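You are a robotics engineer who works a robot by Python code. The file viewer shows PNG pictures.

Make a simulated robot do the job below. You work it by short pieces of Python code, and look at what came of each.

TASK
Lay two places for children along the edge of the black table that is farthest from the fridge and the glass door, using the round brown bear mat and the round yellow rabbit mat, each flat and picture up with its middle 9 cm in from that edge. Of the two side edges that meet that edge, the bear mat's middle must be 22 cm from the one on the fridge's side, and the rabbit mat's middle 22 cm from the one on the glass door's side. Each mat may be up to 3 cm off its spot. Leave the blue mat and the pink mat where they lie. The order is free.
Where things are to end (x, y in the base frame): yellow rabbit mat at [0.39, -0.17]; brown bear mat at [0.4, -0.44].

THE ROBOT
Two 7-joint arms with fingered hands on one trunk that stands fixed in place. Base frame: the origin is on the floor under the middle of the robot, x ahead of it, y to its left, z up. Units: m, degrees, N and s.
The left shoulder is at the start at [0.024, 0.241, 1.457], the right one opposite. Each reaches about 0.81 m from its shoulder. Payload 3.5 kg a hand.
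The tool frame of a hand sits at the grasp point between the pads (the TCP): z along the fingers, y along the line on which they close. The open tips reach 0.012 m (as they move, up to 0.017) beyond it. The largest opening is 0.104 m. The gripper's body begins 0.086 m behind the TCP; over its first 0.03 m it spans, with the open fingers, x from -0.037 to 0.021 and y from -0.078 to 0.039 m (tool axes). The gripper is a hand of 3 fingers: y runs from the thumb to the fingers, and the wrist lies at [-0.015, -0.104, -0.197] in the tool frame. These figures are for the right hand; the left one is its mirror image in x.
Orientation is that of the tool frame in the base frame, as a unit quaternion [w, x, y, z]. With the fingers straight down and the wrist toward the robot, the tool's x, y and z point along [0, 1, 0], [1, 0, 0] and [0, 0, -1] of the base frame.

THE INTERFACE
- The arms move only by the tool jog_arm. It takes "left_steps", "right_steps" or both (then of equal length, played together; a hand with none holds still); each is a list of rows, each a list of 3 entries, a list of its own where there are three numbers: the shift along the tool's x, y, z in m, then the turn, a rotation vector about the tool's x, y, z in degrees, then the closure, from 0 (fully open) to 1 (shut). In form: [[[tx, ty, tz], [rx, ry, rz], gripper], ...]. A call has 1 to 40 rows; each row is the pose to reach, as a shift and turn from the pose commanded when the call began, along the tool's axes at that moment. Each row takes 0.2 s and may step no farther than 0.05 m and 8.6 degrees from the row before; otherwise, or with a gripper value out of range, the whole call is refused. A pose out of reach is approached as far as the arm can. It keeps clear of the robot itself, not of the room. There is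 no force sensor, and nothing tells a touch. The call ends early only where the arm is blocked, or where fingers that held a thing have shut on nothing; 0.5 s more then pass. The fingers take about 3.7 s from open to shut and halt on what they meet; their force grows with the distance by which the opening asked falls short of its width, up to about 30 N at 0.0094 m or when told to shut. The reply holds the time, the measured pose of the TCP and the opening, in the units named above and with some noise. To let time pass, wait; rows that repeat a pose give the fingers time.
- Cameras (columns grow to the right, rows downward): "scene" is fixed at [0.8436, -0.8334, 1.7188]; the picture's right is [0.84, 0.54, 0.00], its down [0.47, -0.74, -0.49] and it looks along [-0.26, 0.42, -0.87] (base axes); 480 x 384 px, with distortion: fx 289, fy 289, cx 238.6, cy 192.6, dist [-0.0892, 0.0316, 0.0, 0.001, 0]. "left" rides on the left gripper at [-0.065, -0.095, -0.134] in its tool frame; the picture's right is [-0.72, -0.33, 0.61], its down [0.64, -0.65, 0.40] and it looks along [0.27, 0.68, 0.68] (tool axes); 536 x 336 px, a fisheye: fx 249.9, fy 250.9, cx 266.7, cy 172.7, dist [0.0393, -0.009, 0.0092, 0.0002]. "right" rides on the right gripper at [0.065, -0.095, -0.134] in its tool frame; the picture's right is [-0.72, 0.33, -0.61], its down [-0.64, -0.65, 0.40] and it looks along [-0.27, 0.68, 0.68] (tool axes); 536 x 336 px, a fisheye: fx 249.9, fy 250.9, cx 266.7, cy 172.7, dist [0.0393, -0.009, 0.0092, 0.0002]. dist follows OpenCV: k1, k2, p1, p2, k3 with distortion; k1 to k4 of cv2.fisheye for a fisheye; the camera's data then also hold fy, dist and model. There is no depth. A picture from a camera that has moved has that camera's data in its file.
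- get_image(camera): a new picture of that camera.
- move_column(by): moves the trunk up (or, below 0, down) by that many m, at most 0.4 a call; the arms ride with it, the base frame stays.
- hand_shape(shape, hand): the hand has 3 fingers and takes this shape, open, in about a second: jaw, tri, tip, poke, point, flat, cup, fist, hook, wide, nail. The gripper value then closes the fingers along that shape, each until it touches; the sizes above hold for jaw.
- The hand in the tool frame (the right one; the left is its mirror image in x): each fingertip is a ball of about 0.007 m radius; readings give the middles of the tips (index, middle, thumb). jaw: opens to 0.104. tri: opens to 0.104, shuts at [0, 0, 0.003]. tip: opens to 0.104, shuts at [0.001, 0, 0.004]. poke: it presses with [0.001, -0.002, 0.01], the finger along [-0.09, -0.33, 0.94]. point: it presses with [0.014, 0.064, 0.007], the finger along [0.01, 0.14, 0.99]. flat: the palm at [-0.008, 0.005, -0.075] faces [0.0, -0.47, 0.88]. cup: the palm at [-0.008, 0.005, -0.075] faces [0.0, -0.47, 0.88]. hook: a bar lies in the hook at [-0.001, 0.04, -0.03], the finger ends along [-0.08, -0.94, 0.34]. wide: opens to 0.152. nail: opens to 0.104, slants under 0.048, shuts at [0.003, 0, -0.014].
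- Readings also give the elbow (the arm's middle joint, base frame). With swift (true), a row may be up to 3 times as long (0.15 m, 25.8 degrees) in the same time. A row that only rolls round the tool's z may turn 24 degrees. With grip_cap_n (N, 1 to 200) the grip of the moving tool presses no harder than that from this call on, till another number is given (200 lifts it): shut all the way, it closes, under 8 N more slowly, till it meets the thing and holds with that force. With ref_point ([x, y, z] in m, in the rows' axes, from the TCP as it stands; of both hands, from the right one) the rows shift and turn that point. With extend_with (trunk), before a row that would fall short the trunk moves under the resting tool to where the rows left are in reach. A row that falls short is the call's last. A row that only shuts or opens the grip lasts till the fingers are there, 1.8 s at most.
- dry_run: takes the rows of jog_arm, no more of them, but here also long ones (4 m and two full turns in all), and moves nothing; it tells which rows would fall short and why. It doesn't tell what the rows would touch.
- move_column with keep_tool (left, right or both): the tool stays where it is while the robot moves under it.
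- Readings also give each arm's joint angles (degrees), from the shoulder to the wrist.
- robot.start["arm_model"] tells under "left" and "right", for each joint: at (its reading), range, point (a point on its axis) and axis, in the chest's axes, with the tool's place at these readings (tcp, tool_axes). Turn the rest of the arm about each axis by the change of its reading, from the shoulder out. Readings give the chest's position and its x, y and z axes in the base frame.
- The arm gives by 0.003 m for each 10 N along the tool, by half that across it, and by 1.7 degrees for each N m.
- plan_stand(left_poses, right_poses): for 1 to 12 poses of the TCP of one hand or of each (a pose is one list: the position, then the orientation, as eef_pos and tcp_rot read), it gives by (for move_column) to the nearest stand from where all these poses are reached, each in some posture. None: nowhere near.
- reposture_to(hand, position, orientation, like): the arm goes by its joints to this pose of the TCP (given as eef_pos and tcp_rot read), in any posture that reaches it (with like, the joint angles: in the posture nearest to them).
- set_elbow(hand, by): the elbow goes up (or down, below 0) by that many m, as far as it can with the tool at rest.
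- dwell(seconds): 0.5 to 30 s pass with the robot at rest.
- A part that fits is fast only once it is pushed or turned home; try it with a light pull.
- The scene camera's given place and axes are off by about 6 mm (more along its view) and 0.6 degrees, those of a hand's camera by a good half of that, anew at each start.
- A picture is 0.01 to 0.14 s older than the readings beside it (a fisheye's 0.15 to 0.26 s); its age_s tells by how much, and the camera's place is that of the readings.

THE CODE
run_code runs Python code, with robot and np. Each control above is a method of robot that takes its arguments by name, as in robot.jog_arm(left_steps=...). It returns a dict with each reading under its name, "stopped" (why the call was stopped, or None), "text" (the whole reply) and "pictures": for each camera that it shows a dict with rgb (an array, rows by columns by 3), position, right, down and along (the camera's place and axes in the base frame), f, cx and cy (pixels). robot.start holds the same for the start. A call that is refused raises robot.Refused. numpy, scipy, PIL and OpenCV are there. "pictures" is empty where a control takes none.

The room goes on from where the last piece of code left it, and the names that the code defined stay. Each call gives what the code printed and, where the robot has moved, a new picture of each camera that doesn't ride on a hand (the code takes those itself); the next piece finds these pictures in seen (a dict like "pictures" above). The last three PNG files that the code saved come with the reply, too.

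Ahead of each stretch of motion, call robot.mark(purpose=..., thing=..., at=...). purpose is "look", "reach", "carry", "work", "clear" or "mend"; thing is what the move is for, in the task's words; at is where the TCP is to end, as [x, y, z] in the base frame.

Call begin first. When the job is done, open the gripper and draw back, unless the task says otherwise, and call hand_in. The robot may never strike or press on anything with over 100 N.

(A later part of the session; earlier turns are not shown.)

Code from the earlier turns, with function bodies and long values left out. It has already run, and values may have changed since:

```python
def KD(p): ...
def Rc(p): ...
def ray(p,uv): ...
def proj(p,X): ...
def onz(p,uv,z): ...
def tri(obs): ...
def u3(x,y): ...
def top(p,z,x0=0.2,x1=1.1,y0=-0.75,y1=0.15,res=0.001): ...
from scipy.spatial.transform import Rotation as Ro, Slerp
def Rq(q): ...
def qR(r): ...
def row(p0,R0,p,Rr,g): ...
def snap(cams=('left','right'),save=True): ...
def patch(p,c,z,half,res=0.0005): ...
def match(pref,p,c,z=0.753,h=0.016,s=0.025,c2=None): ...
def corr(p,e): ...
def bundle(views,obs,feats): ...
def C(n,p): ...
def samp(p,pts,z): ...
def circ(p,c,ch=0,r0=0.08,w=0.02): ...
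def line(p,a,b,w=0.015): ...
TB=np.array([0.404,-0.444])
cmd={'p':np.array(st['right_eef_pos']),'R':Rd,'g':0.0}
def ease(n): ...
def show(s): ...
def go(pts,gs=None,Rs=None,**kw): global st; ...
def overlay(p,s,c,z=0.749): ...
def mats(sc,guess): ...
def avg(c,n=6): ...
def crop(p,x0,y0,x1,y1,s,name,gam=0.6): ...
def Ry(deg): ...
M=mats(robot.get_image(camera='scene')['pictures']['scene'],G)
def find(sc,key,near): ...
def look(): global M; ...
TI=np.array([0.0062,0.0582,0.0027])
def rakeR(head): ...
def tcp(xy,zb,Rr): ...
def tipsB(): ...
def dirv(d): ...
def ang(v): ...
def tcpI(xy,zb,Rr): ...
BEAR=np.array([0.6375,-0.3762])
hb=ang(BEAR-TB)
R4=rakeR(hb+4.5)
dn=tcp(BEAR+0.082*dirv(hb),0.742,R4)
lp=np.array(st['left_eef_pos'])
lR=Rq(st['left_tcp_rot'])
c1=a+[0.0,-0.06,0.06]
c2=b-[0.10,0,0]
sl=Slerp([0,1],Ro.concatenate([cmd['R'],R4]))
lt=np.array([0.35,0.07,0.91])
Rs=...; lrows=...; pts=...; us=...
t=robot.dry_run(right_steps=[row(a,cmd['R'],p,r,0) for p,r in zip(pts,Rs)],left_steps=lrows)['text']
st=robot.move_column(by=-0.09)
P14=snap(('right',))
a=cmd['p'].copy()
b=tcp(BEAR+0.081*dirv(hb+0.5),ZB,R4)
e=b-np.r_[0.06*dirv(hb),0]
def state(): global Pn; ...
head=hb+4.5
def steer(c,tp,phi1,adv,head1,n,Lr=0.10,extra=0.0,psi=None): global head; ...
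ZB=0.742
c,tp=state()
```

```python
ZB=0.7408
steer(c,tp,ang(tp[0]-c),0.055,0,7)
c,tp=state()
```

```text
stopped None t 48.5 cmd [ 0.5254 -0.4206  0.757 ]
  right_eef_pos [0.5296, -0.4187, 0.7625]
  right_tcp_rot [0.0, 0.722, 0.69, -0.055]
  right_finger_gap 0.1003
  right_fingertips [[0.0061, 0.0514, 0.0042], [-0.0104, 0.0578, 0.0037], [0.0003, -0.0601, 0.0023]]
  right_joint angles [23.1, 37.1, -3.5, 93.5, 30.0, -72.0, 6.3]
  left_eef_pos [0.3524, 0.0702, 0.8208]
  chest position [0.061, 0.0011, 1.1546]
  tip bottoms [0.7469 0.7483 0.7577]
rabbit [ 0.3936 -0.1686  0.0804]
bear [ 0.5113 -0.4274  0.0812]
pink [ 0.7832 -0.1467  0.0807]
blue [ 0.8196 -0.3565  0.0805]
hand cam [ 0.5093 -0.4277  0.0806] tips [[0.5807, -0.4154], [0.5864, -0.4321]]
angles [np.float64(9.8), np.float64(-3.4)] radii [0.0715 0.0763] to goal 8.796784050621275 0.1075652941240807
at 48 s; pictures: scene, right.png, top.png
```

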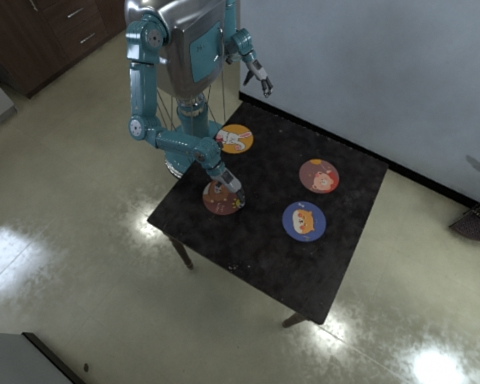

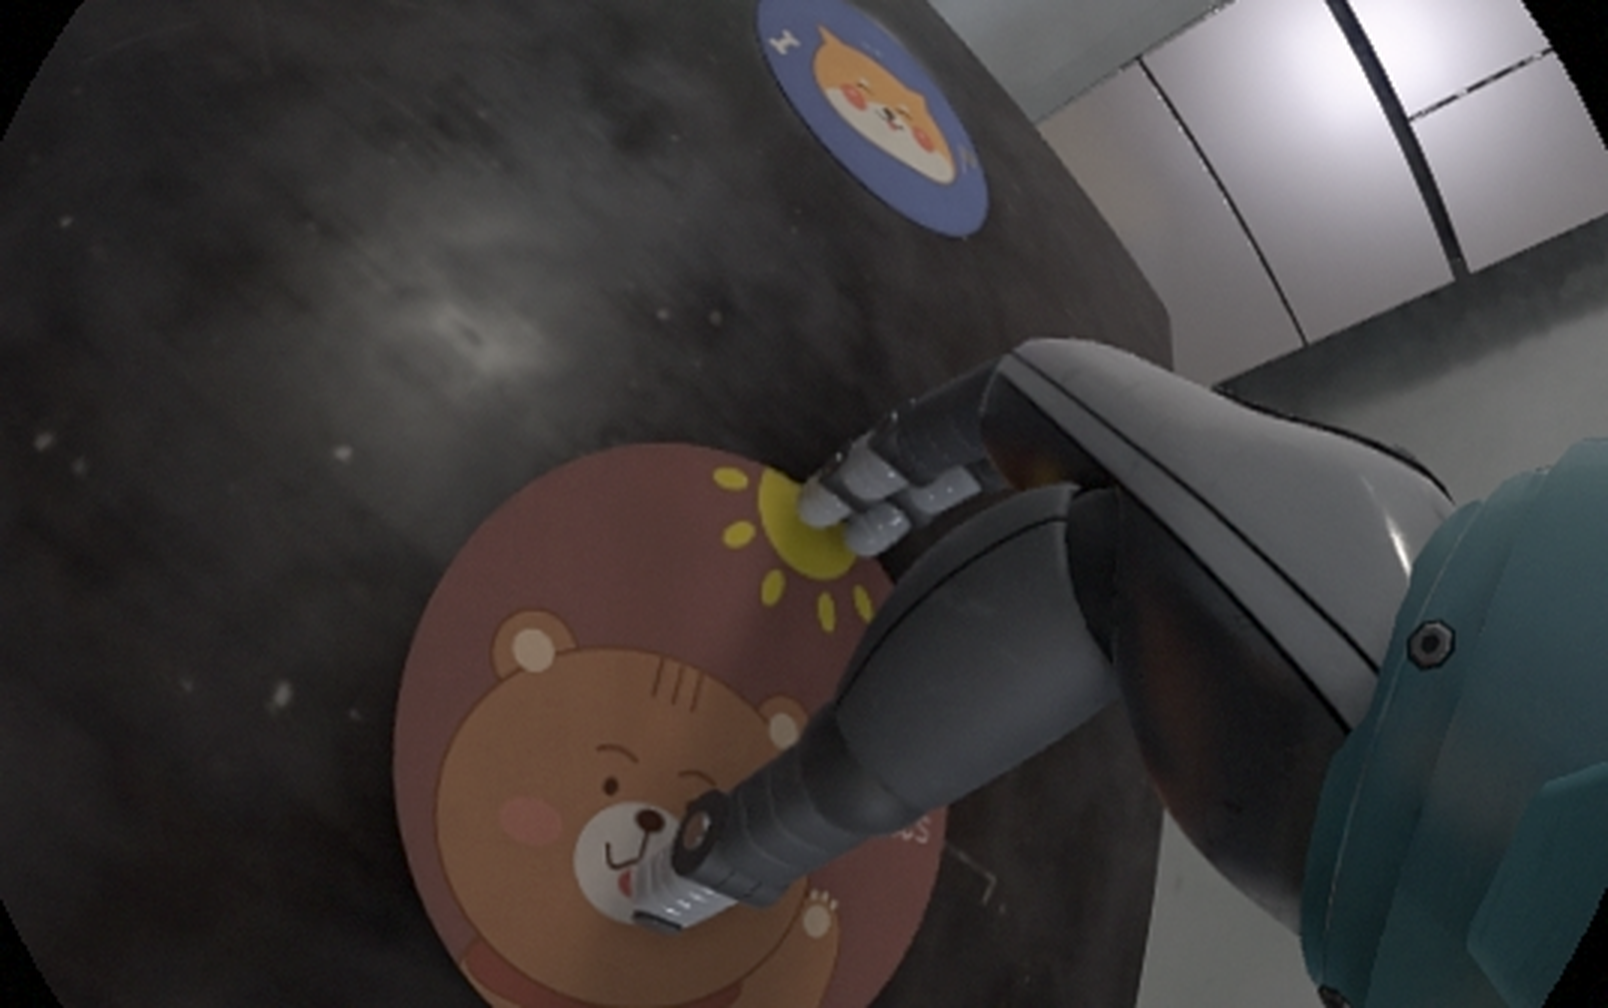

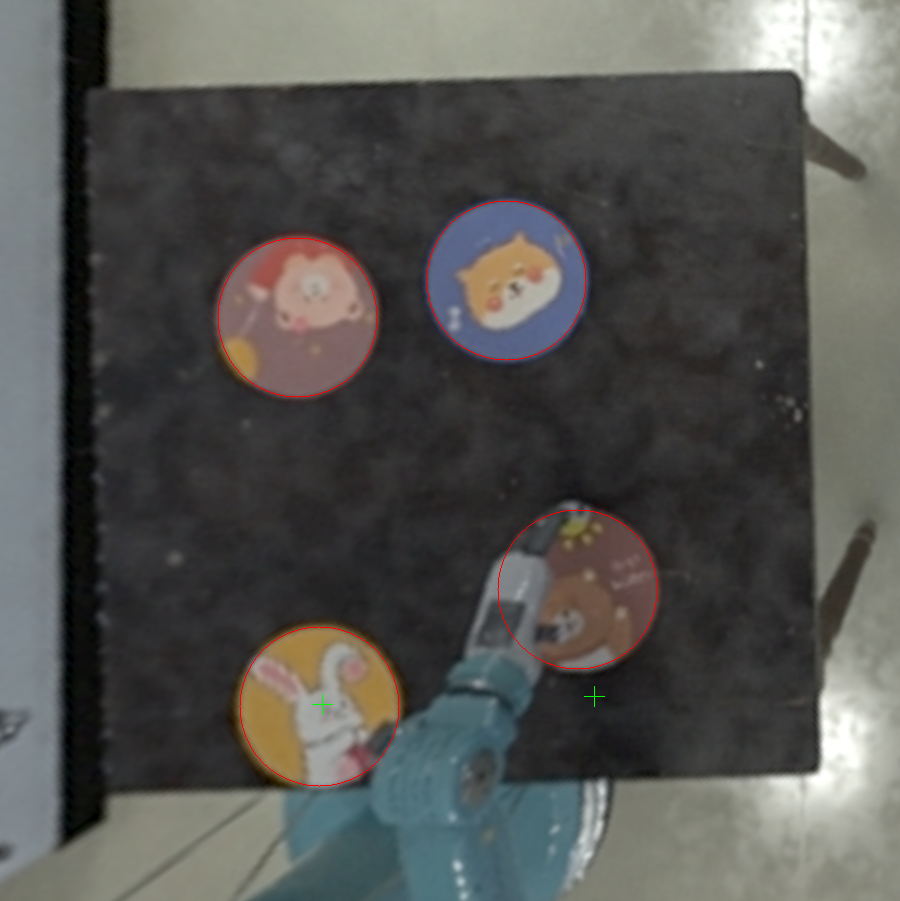

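```python
steer(c,tp,9.0,0.058,0,7)
c,tp=state()
```

```text
stopped None t 50.4 cmd [ 0.4684 -0.4313  0.757 ]
  right_eef_pos [0.4723, -0.431, 0.7617]
  right_tcp_rot [-0.001, 0.72, 0.691, -0.056]
  right_finger_gap 0.1011
  right_fingertips [[0.0061, 0.0537, 0.0044], [-0.0107, 0.0611, 0.004], [0.0003, -0.0601, 0.0023]]
  right_joint angles [9.0, 40.9, 4.2, 105.1, 33.0, -71.5, 8.2]
  left_eef_pos [0.3525, 0.0701, 0.8208]
  chest position [0.0618, -0.0006, 1.155]
  tip bottoms [0.7456 0.7468 0.7571]
rabbit [ 0.3936 -0.1688  0.0805]
bear [ 0.4561 -0.4466  0.0807]
pink [ 0.7833 -0.1468  0.0807]
blue [ 0.8195 -0.3566  0.0805]
hand cam [ 0.4568 -0.4468  0.081 ] tips [[0.5256, -0.4276], [0.5324, -0.4447]]
angles [np.float64(15.4), np.float64(1.5)] radii [0.0718 0.076 ] to goal -2.946847932154421 0.052519448778523936
at 50 s; pictures: scene, right.png, top.png
```

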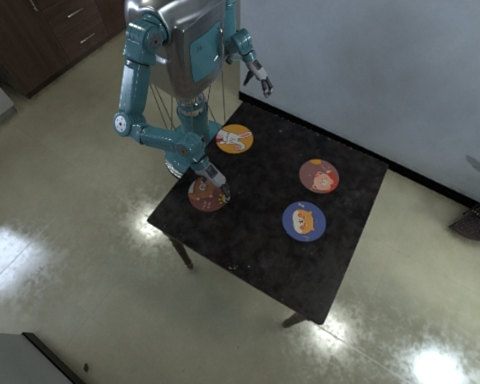

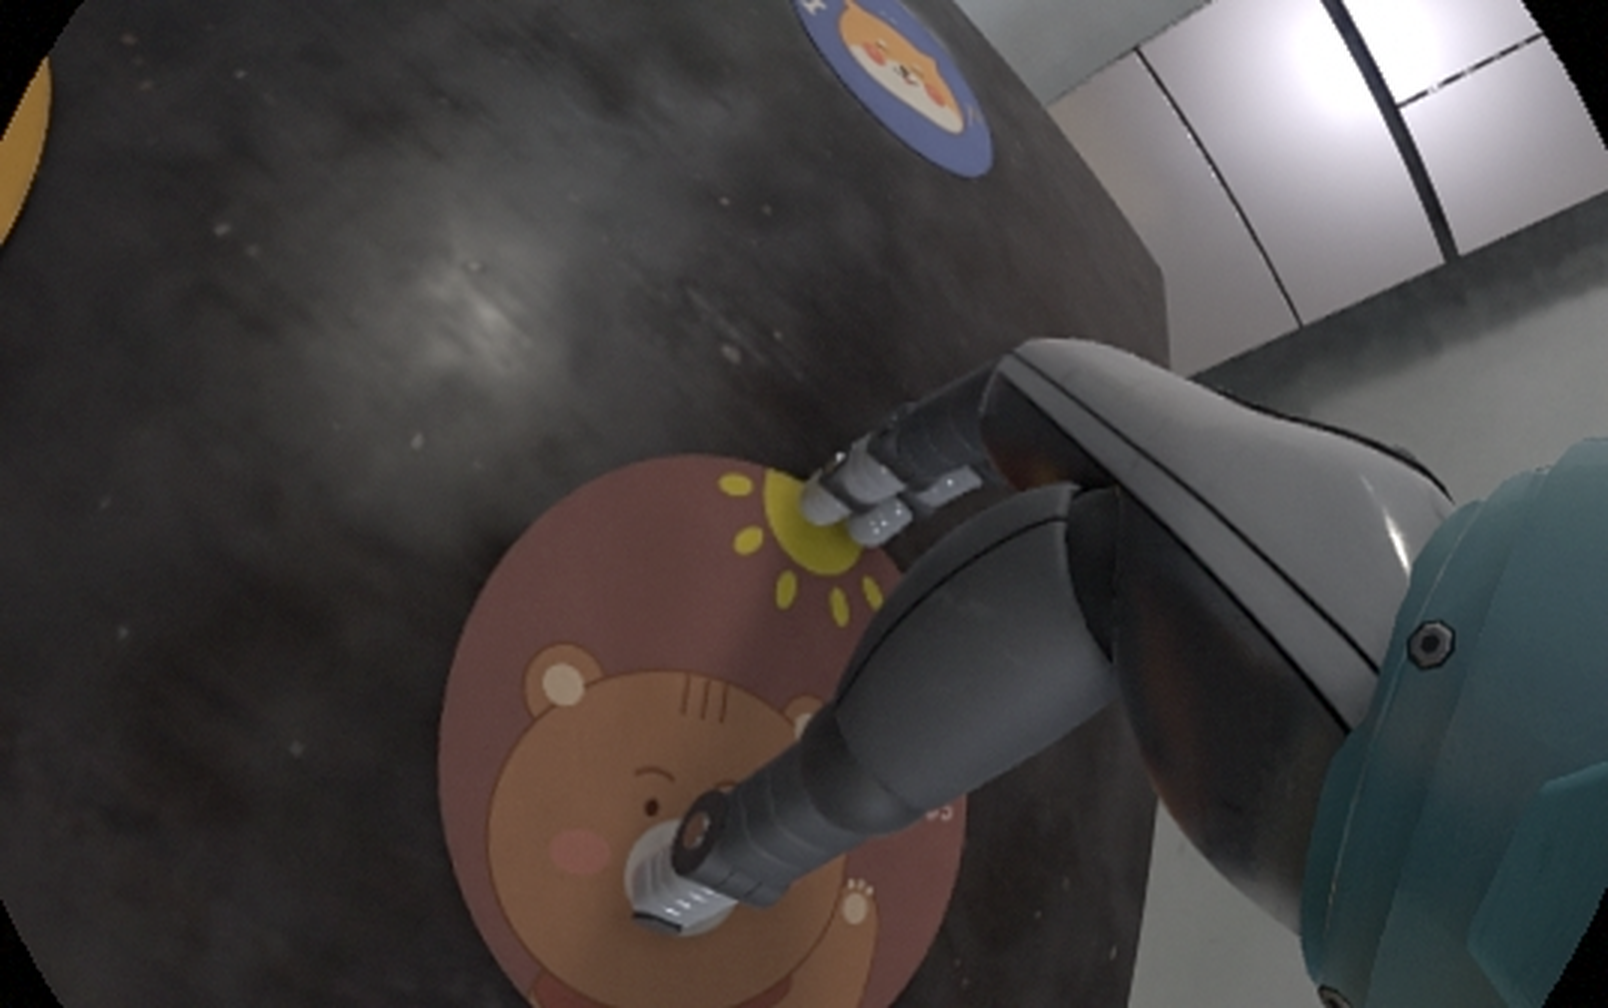

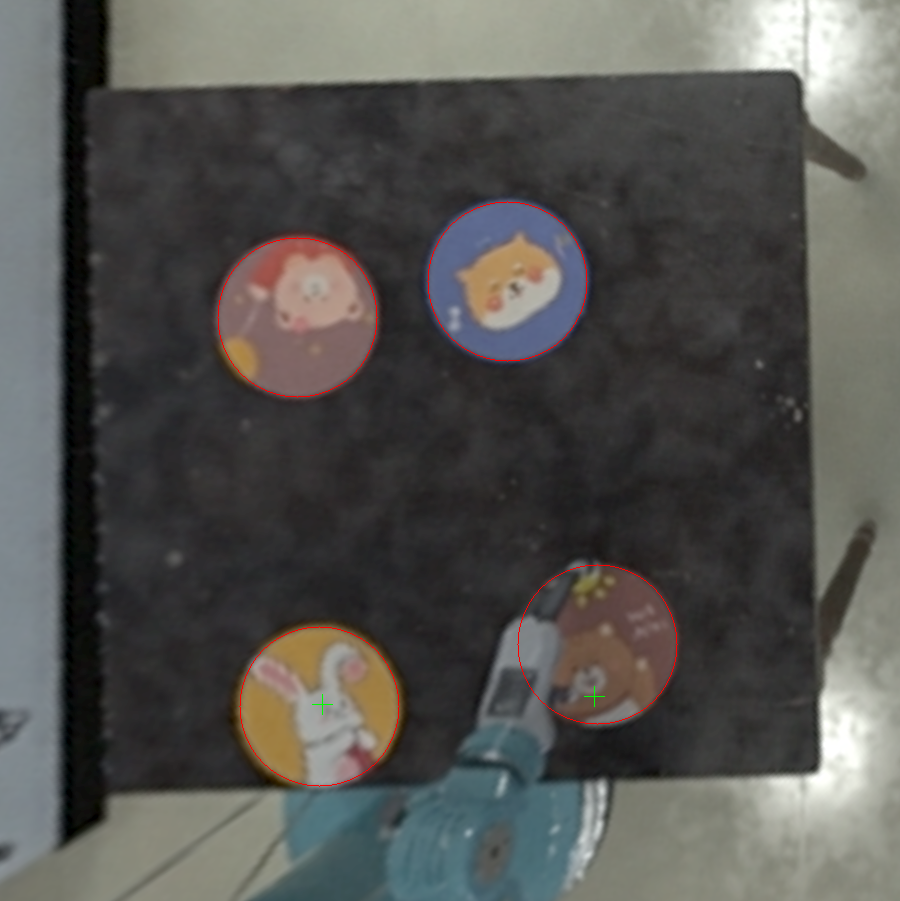

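```python
ZB=0.7416
steer(c,tp,-8,0.016,-16,11,extra=0.035,psi=-8)
c,tp=state()
```

```text
stopped None t 52.9 cmd [ 0.4218 -0.4508  0.7578]
  right_eef_pos [0.4265, -0.4518, 0.7643]
  right_tcp_rot [-0.008, 0.809, 0.585, -0.054]
  right_finger_gap 0.1012
  right_fingertips [[0.0046, 0.05, 0.0044], [-0.0106, 0.0598, 0.0037], [0.0003, -0.0601, 0.0023]]
  right_joint angles [-0.5, 38.1, 12.1, 113.4, 24.4, -76.6, 22.1]
  left_eef_pos [0.3523, 0.0701, 0.8209]
  chest position [0.0614, -0.0006, 1.1551]
  tip bottoms [0.7488 0.7499 0.7596]
rabbit [ 0.3935 -0.1688  0.0805]
bear [ 0.4486 -0.4477  0.0804]
pink [ 0.7832 -0.1468  0.0807]
blue [ 0.8196 -0.3566  0.0806]
hand cam [ 0.4462 -0.4512  0.0815] tips [[0.4748, -0.4634], [0.4794, -0.4809]]
angles [np.float64(-27.0), np.float64(-44.5)] radii [0.0308 0.0449] to goal -7.1575107617021425 0.04374085618732216
at 53 s; pictures: scene, right.png, top.png
```

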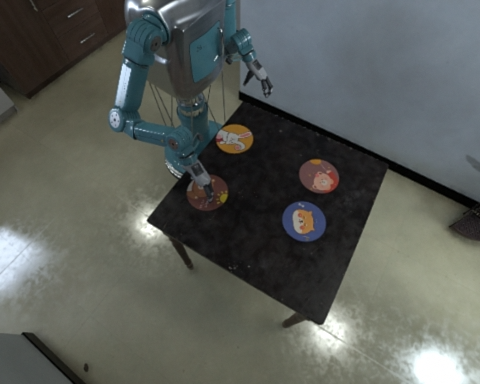

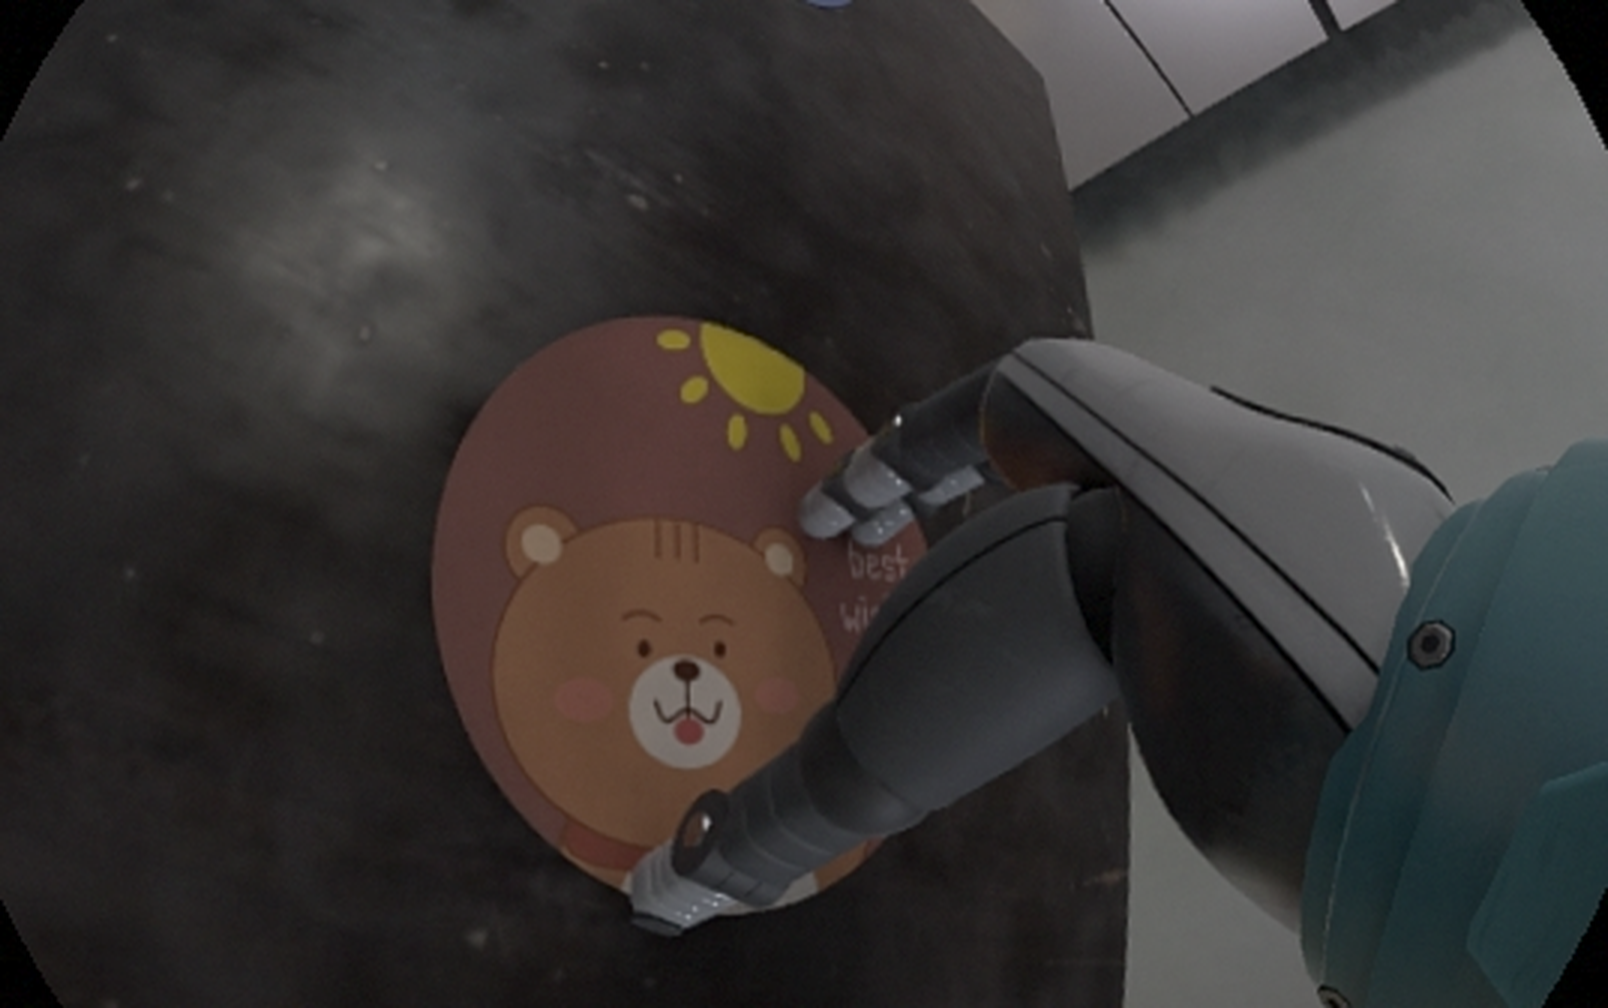

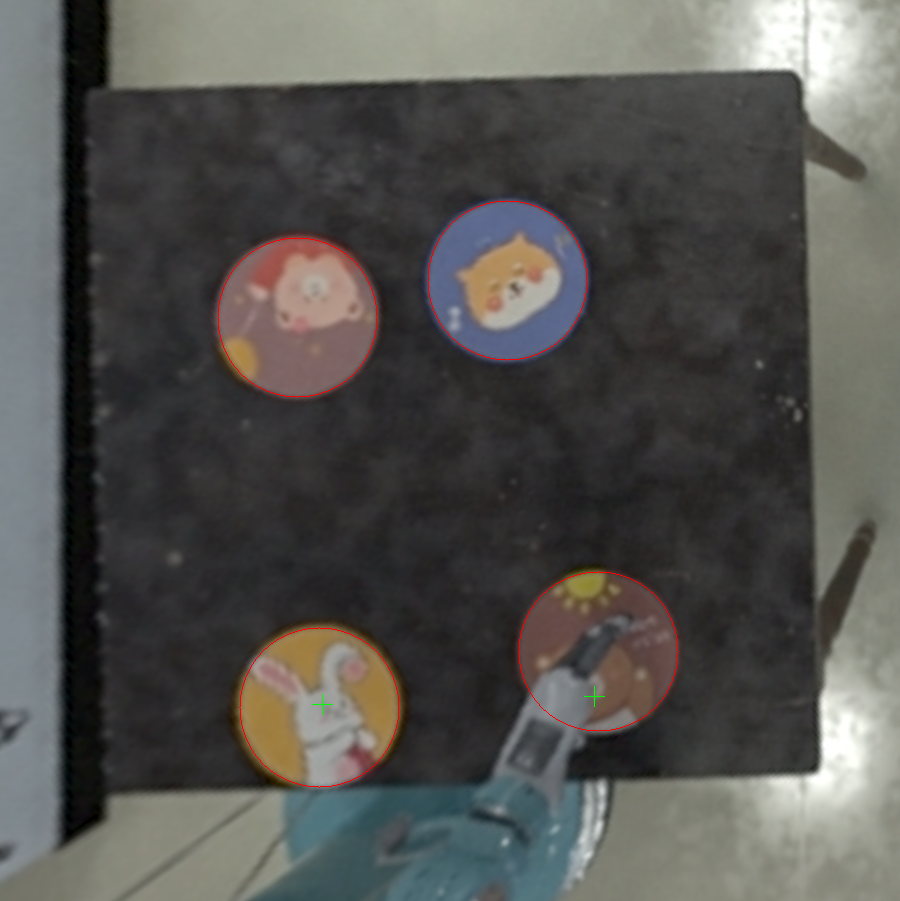

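```python
c=np.array([0.4478,-0.449]); head=-11; R5=rakeR(head); ZB=0.741
a=cmd['p'].copy(); b=tcp(c+0.084*dirv(-8),ZB,R5); e=b-np.r_[(0.084+0.005-0.077+0.041)*dirv(-5),0]
sl=Slerp([0,1],Ro.concatenate([cmd['R'],R5]))
us=[0,0.08,0.33,0.67,0.92,1,1]; zs=b[2]+np.array([0.011,0.019,0.023,0.022,0.015,0.006,0])
robot.mark(purpose='mend',thing='brown bear mat',at=b.tolist())
go([np.r_[(a+(b-a)*v)[:2],z] for v,z in zip(us,zs)],Rs=[sl(v) for v in us])
c2,tp=state()
assert np.linalg.norm(c2-c)<0.005
robot.mark(purpose='carry',thing='brown bear mat',at=e.tolist())
go([b+(e-b)*v for v in ease(8)])
c,tp=state()
```

```text
stopped None t 54.8 cmd [ 0.4753 -0.4445  0.7574]
  right_eef_pos [0.4781, -0.4446, 0.7613]
  right_tcp_rot [-0.006, 0.785, 0.617, -0.058]
  right_finger_gap 0.1007
  right_fingertips [[0.0066, 0.0591, 0.003], [-0.0123, 0.0565, 0.0036], [0.0003, -0.0601, 0.0023]]
  right_joint angles [12.0, 38.6, 3.6, 103.1, 25.4, -75.3, 17.6]
  left_eef_pos [0.352, 0.0702, 0.8208]
  chest position [0.0609, 0.0001, 1.1548]
  tip bottoms [0.746  0.7472 0.7569]
rabbit [ 0.3935 -0.1688  0.0804]
bear [ 0.4485 -0.4478  0.0804]
pink [ 0.7832 -0.1468  0.0807]
blue [ 0.8196 -0.3565  0.0805]
hand cam [ 0.4492 -0.4491  0.0811] tips [[0.5365, -0.4525], [0.5296, -0.4702]]
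angles [np.float64(-2.6), np.float64(-15.1)] radii [0.0878 0.0836] to goal -5.666319997333271 0.04507022298591382
stopped None t 56.9 cmd [ 0.4225 -0.4399  0.7574]
  right_eef_pos [0.4286, -0.4379, 0.761]
  right_tcp_rot [-0.004, 0.784, 0.618, -0.056]
  right_finger_gap 0.0966
  right_fingertips [[0.0057, 0.0586, 0.0019], [-0.0108, 0.0592, 0.0038], [0.0004, -0.059, 0.0021]]
  right_joint angles [-1.0, 39.1, 10.5, 114.1, 26.1, -75.1, 19.6]
  left_eef_pos [0.3524, 0.0701, 0.8207]
  chest position [0.0616, 0.0009, 1.1549]
  tip bottoms [0.7472 0.7466 0.7563]
rabbit [ 0.3936 -0.1688  0.0805]
bear [ 0.4054 -0.4426  0.0803]
pink [ 0.7832 -0.1469  0.0807]
blue [ 0.8196 -0.3566  0.0806]
hand cam [ 0.4052 -0.4449  0.0816] tips [[0.4865, -0.4463], [0.4831, -0.4626]]
angles [np.float64(-1.8), np.float64(-13.6)] radii [0.0812 0.0801] to goal 10.885527054660189 0.0013238202294873463
at 57 s; pictures: scene, right.png, top.png
```

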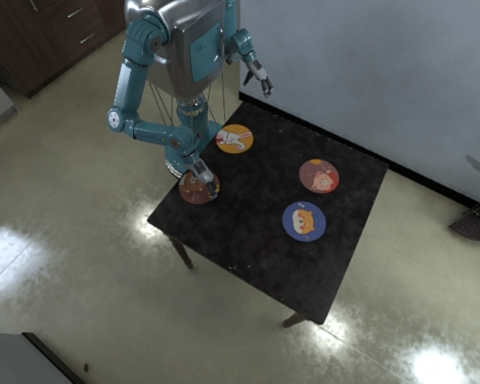

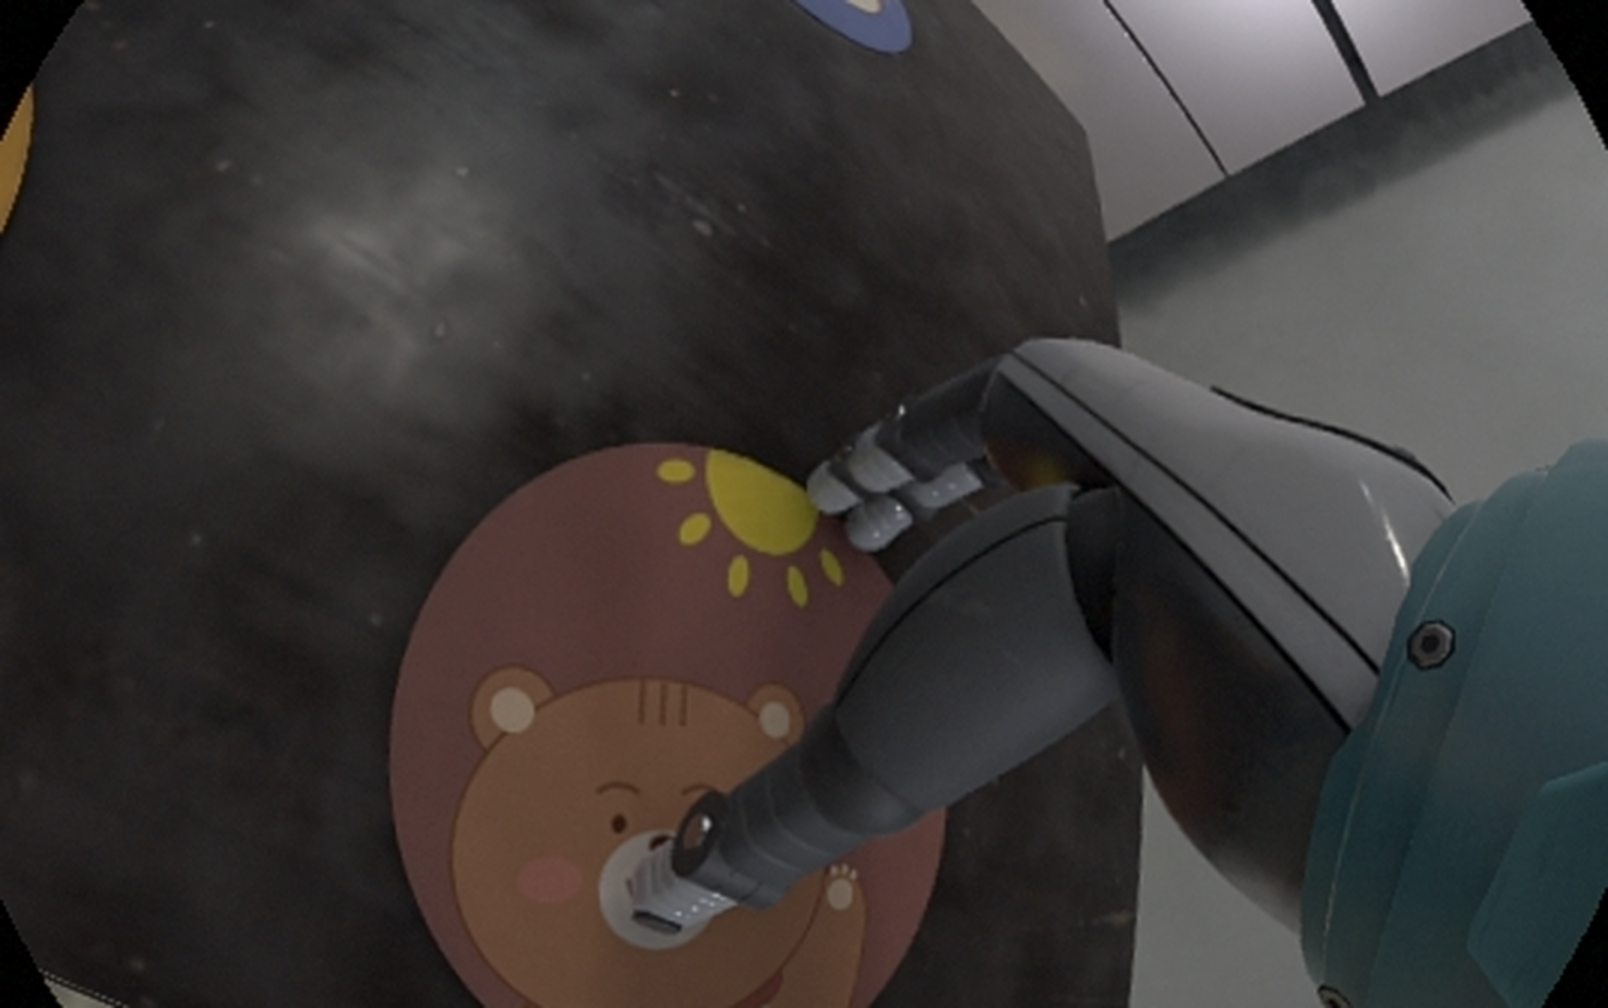

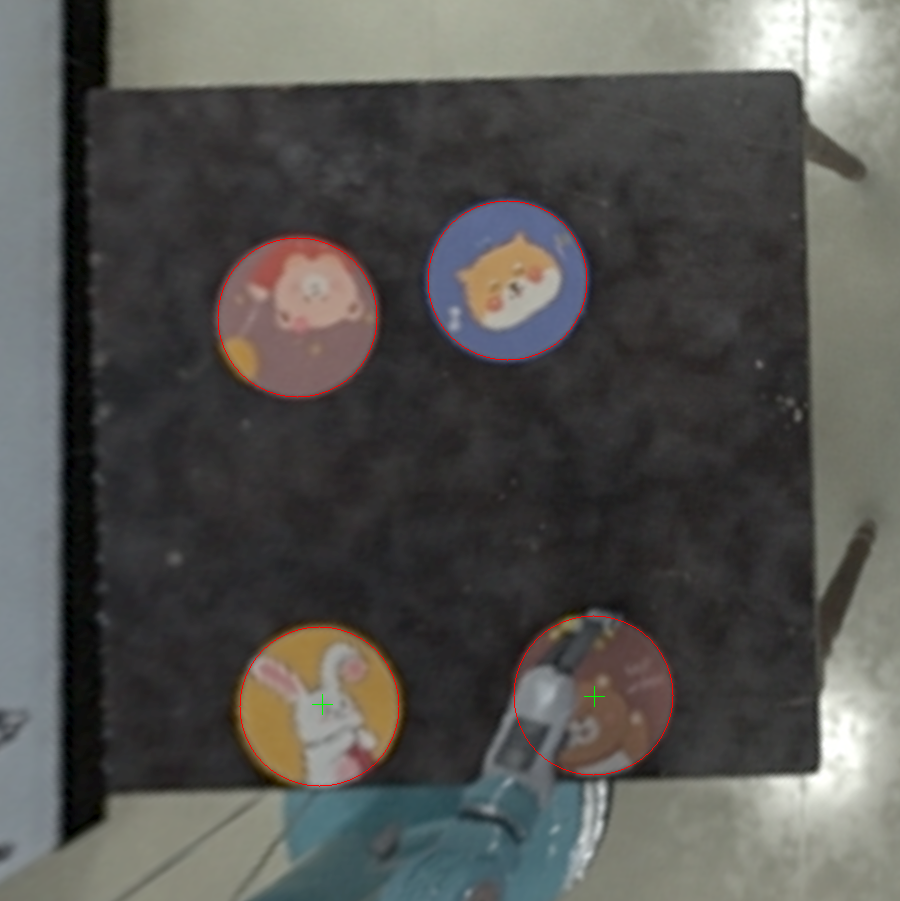

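```python
a=cmd['p'].copy(); o=np.r_[dirv(-8),0]
pts=[a+o*d+[0,0,z] for d,z in [(0.007,0.003),(0.015,0.007),(0.021,0.016),(0.023,0.028)]]
robot.mark(purpose='clear',thing='brown bear mat',at=(pts[-1]+[0,0,0.15]).tolist())
go(pts)
st=robot.move_column(by=0.15); cmd['p']=cmd['p']+[0,0,0.15]; show(st)
PF=snap(); look()
def dl(p,a,b):
    a=np.array(a);d=np.array(b)-a;d/=np.linalg.norm(d);v=p-a;return abs(d[0]*v[1]-d[1]*v[0])
for k,side in (('rabbit',((0.33,0.0454),(0.9,0.0621))),('bear',((0.3502,-0.6703),(0.9502,-0.6538)))):
    print(k,'from near edge',dl(M[k][:2],(0.3056,0),(0.3225,-0.62)),'from side',dl(M[k][:2],*side))
```

```text
stopped None t 58.3 cmd [ 0.4453 -0.4431  0.7854]
  right_eef_pos [0.4453, -0.4423, 0.7843]
  right_tcp_rot [-0.018, 0.783, 0.619, -0.061]
  right_finger_gap 0.1009
  right_fingertips [[0.0072, 0.059, 0.0023], [-0.0108, 0.0592, 0.0038], [-0.0002, -0.0607, 0.0019]]
  right_joint angles [5.6, 41.2, 9.0, 111.9, 29.3, -80.1, 19.1]
  left_eef_pos [0.3505, 0.0696, 0.8206]
  chest position [0.0619, 0.0004, 1.1549]
  tip bottoms [0.7684 0.7682 0.7817]
stopped None t 60.7 cmd [ 0.4453 -0.4431  0.9354]
  right_eef_pos [0.4477, -0.4434, 0.9329]
  right_tcp_rot [-0.018, 0.783, 0.619, -0.062]
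  right_finger_gap 0.1009
  right_fingertips [[0.0072, 0.059, 0.0023], [-0.0108, 0.0592, 0.0038], [-0.0002, -0.0607, 0.0019]]
  right_joint angles [9.1, 40.9, 2.2, 103.5, 28.3, -79.2, 18.6]
  left_eef_pos [0.3514, 0.0696, 0.9695]
  chest position [0.0229, -0.0015, 1.3038]
  tip bottoms [0.9169 0.9167 0.9304]
rabbit [ 0.3936 -0.1687  0.0805]
bear [ 0.4054 -0.4428  0.0803]
pink [ 0.7833 -0.1468  0.0807]
blue [ 0.8196 -0.3566  0.0806]
rabbit from near edge 0.0833705980031947 from side 0.21587073795625702
bear from near edge 0.08769755534864467 from side 0.225896598991583
at 61 s; pictures: scene, left.png, right.png, top.png
```

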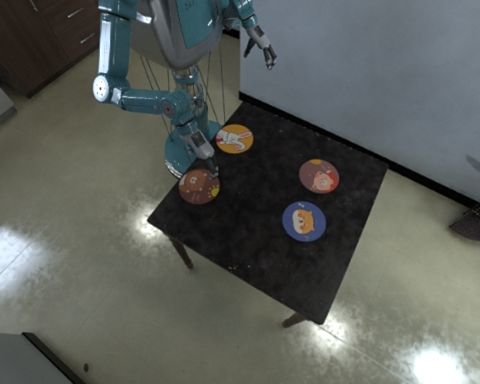

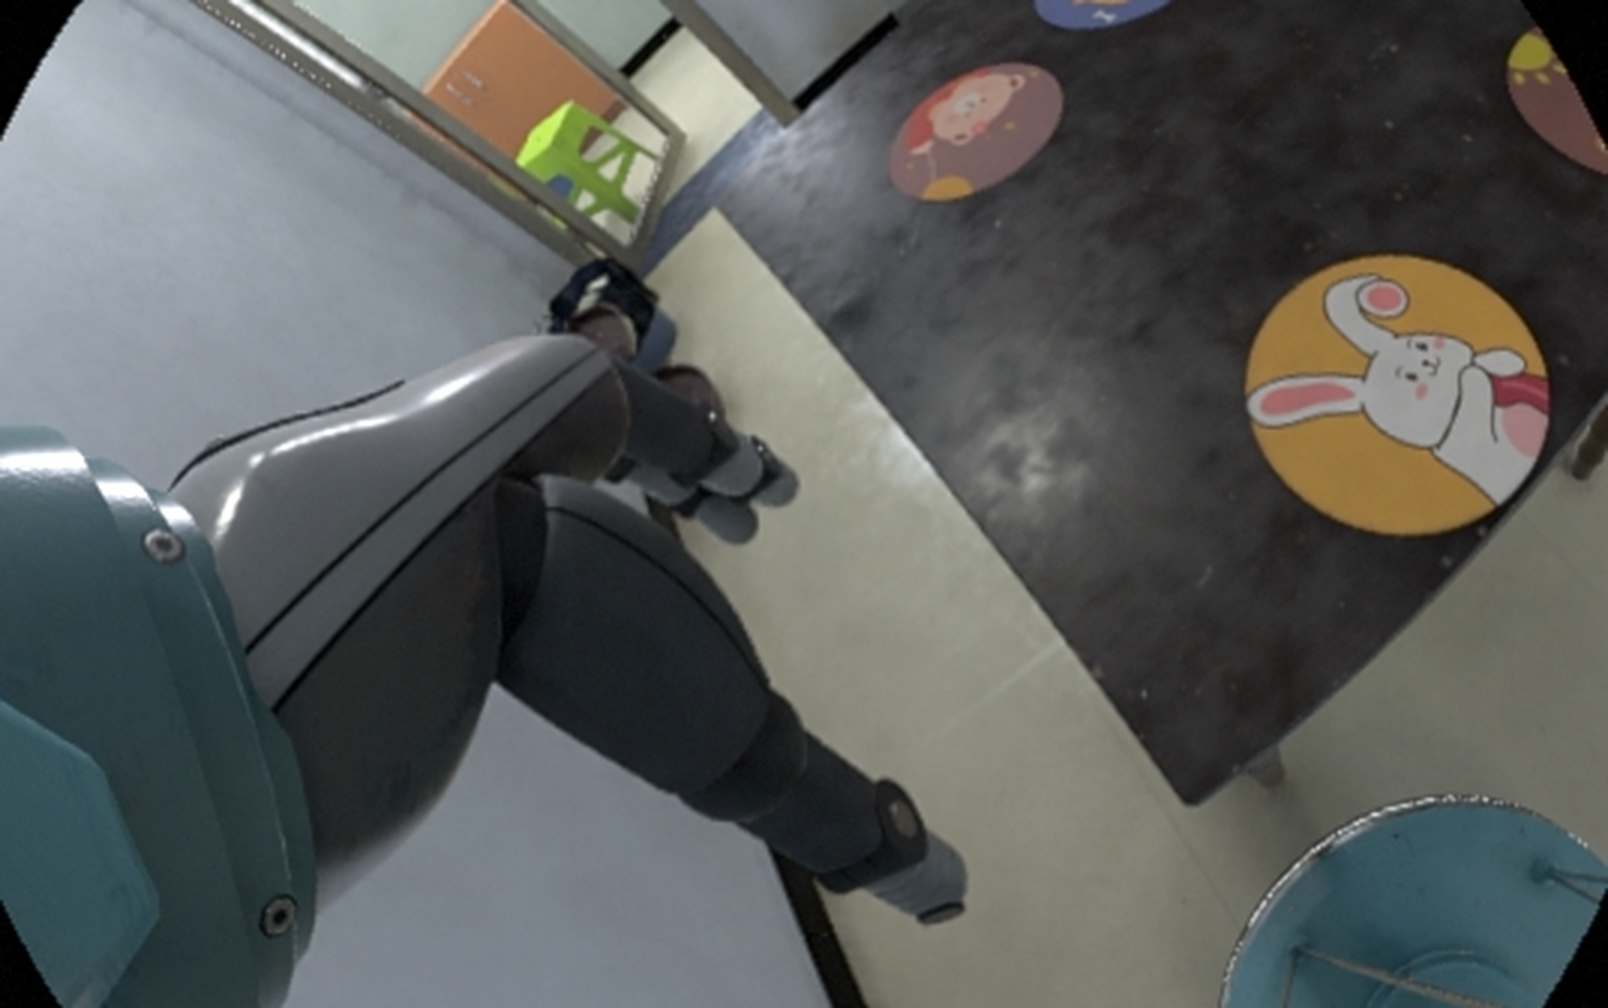

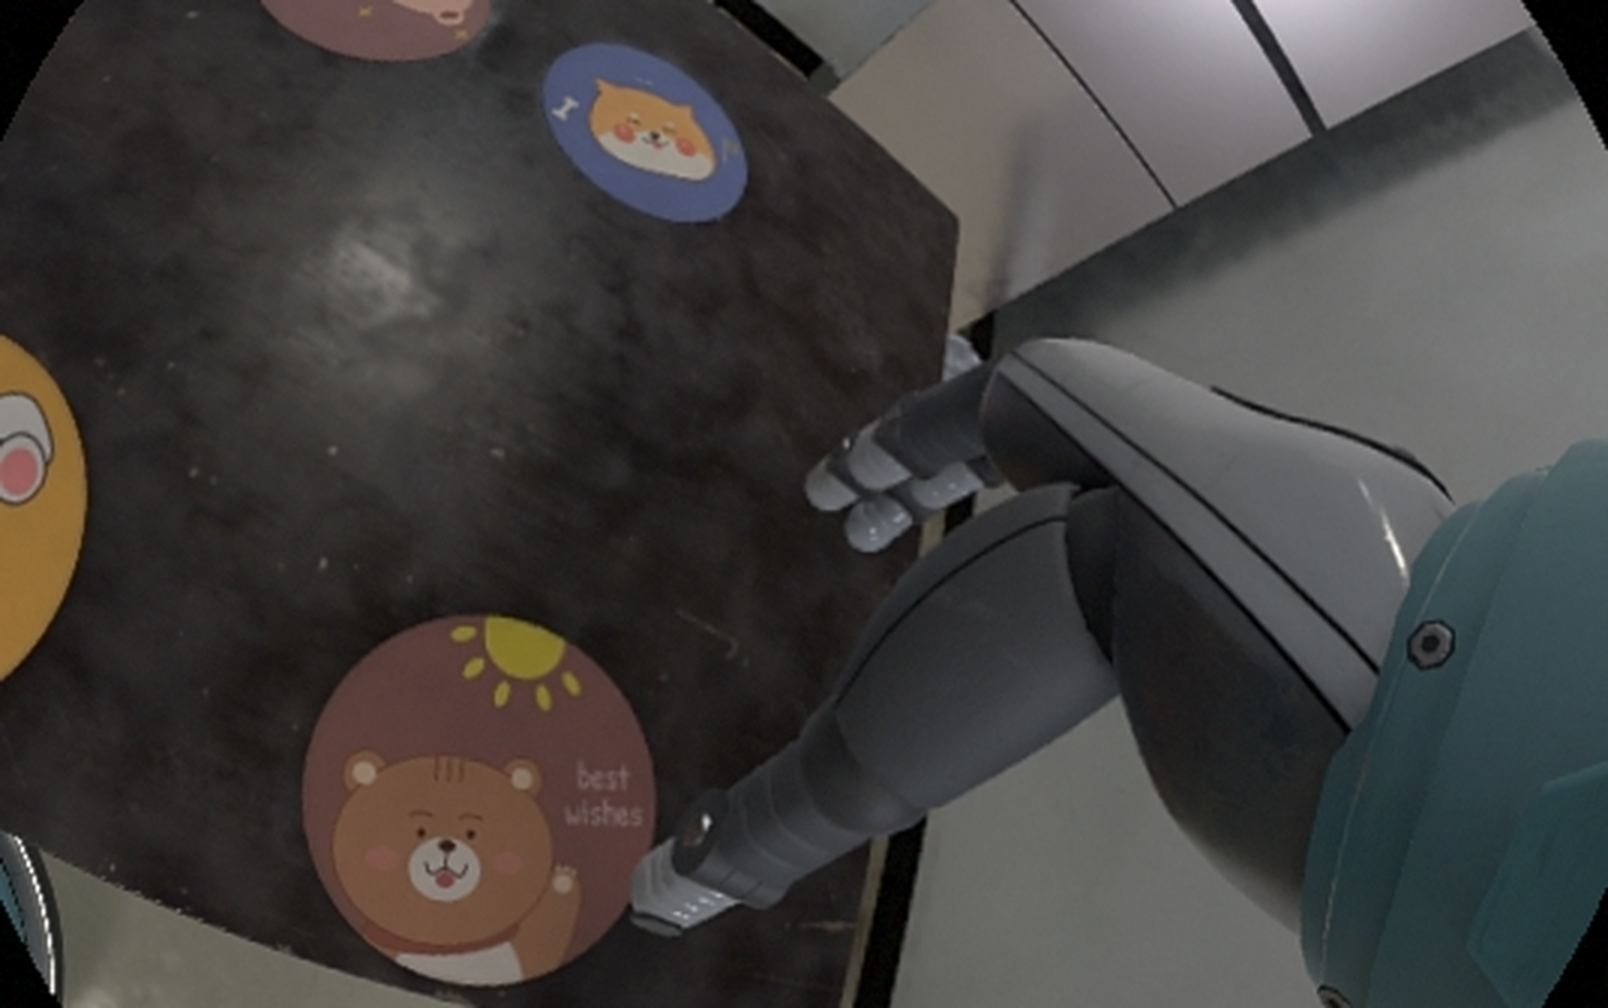

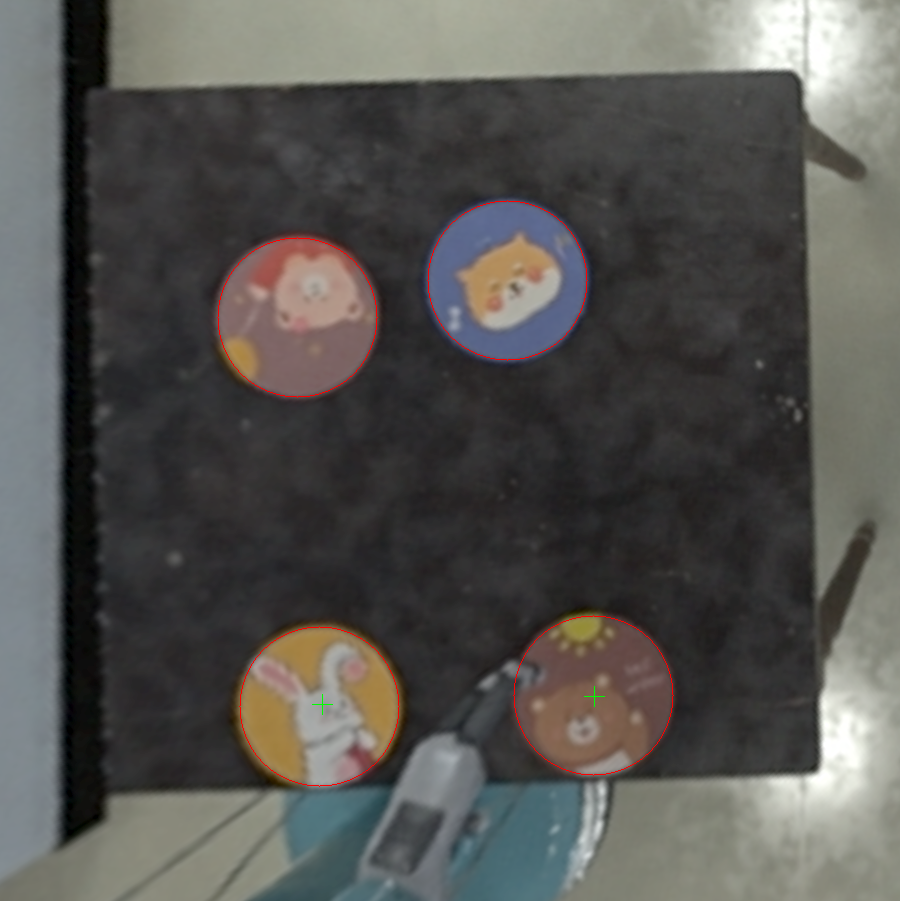

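Request:
hand_in()

```text
Handed in.
```

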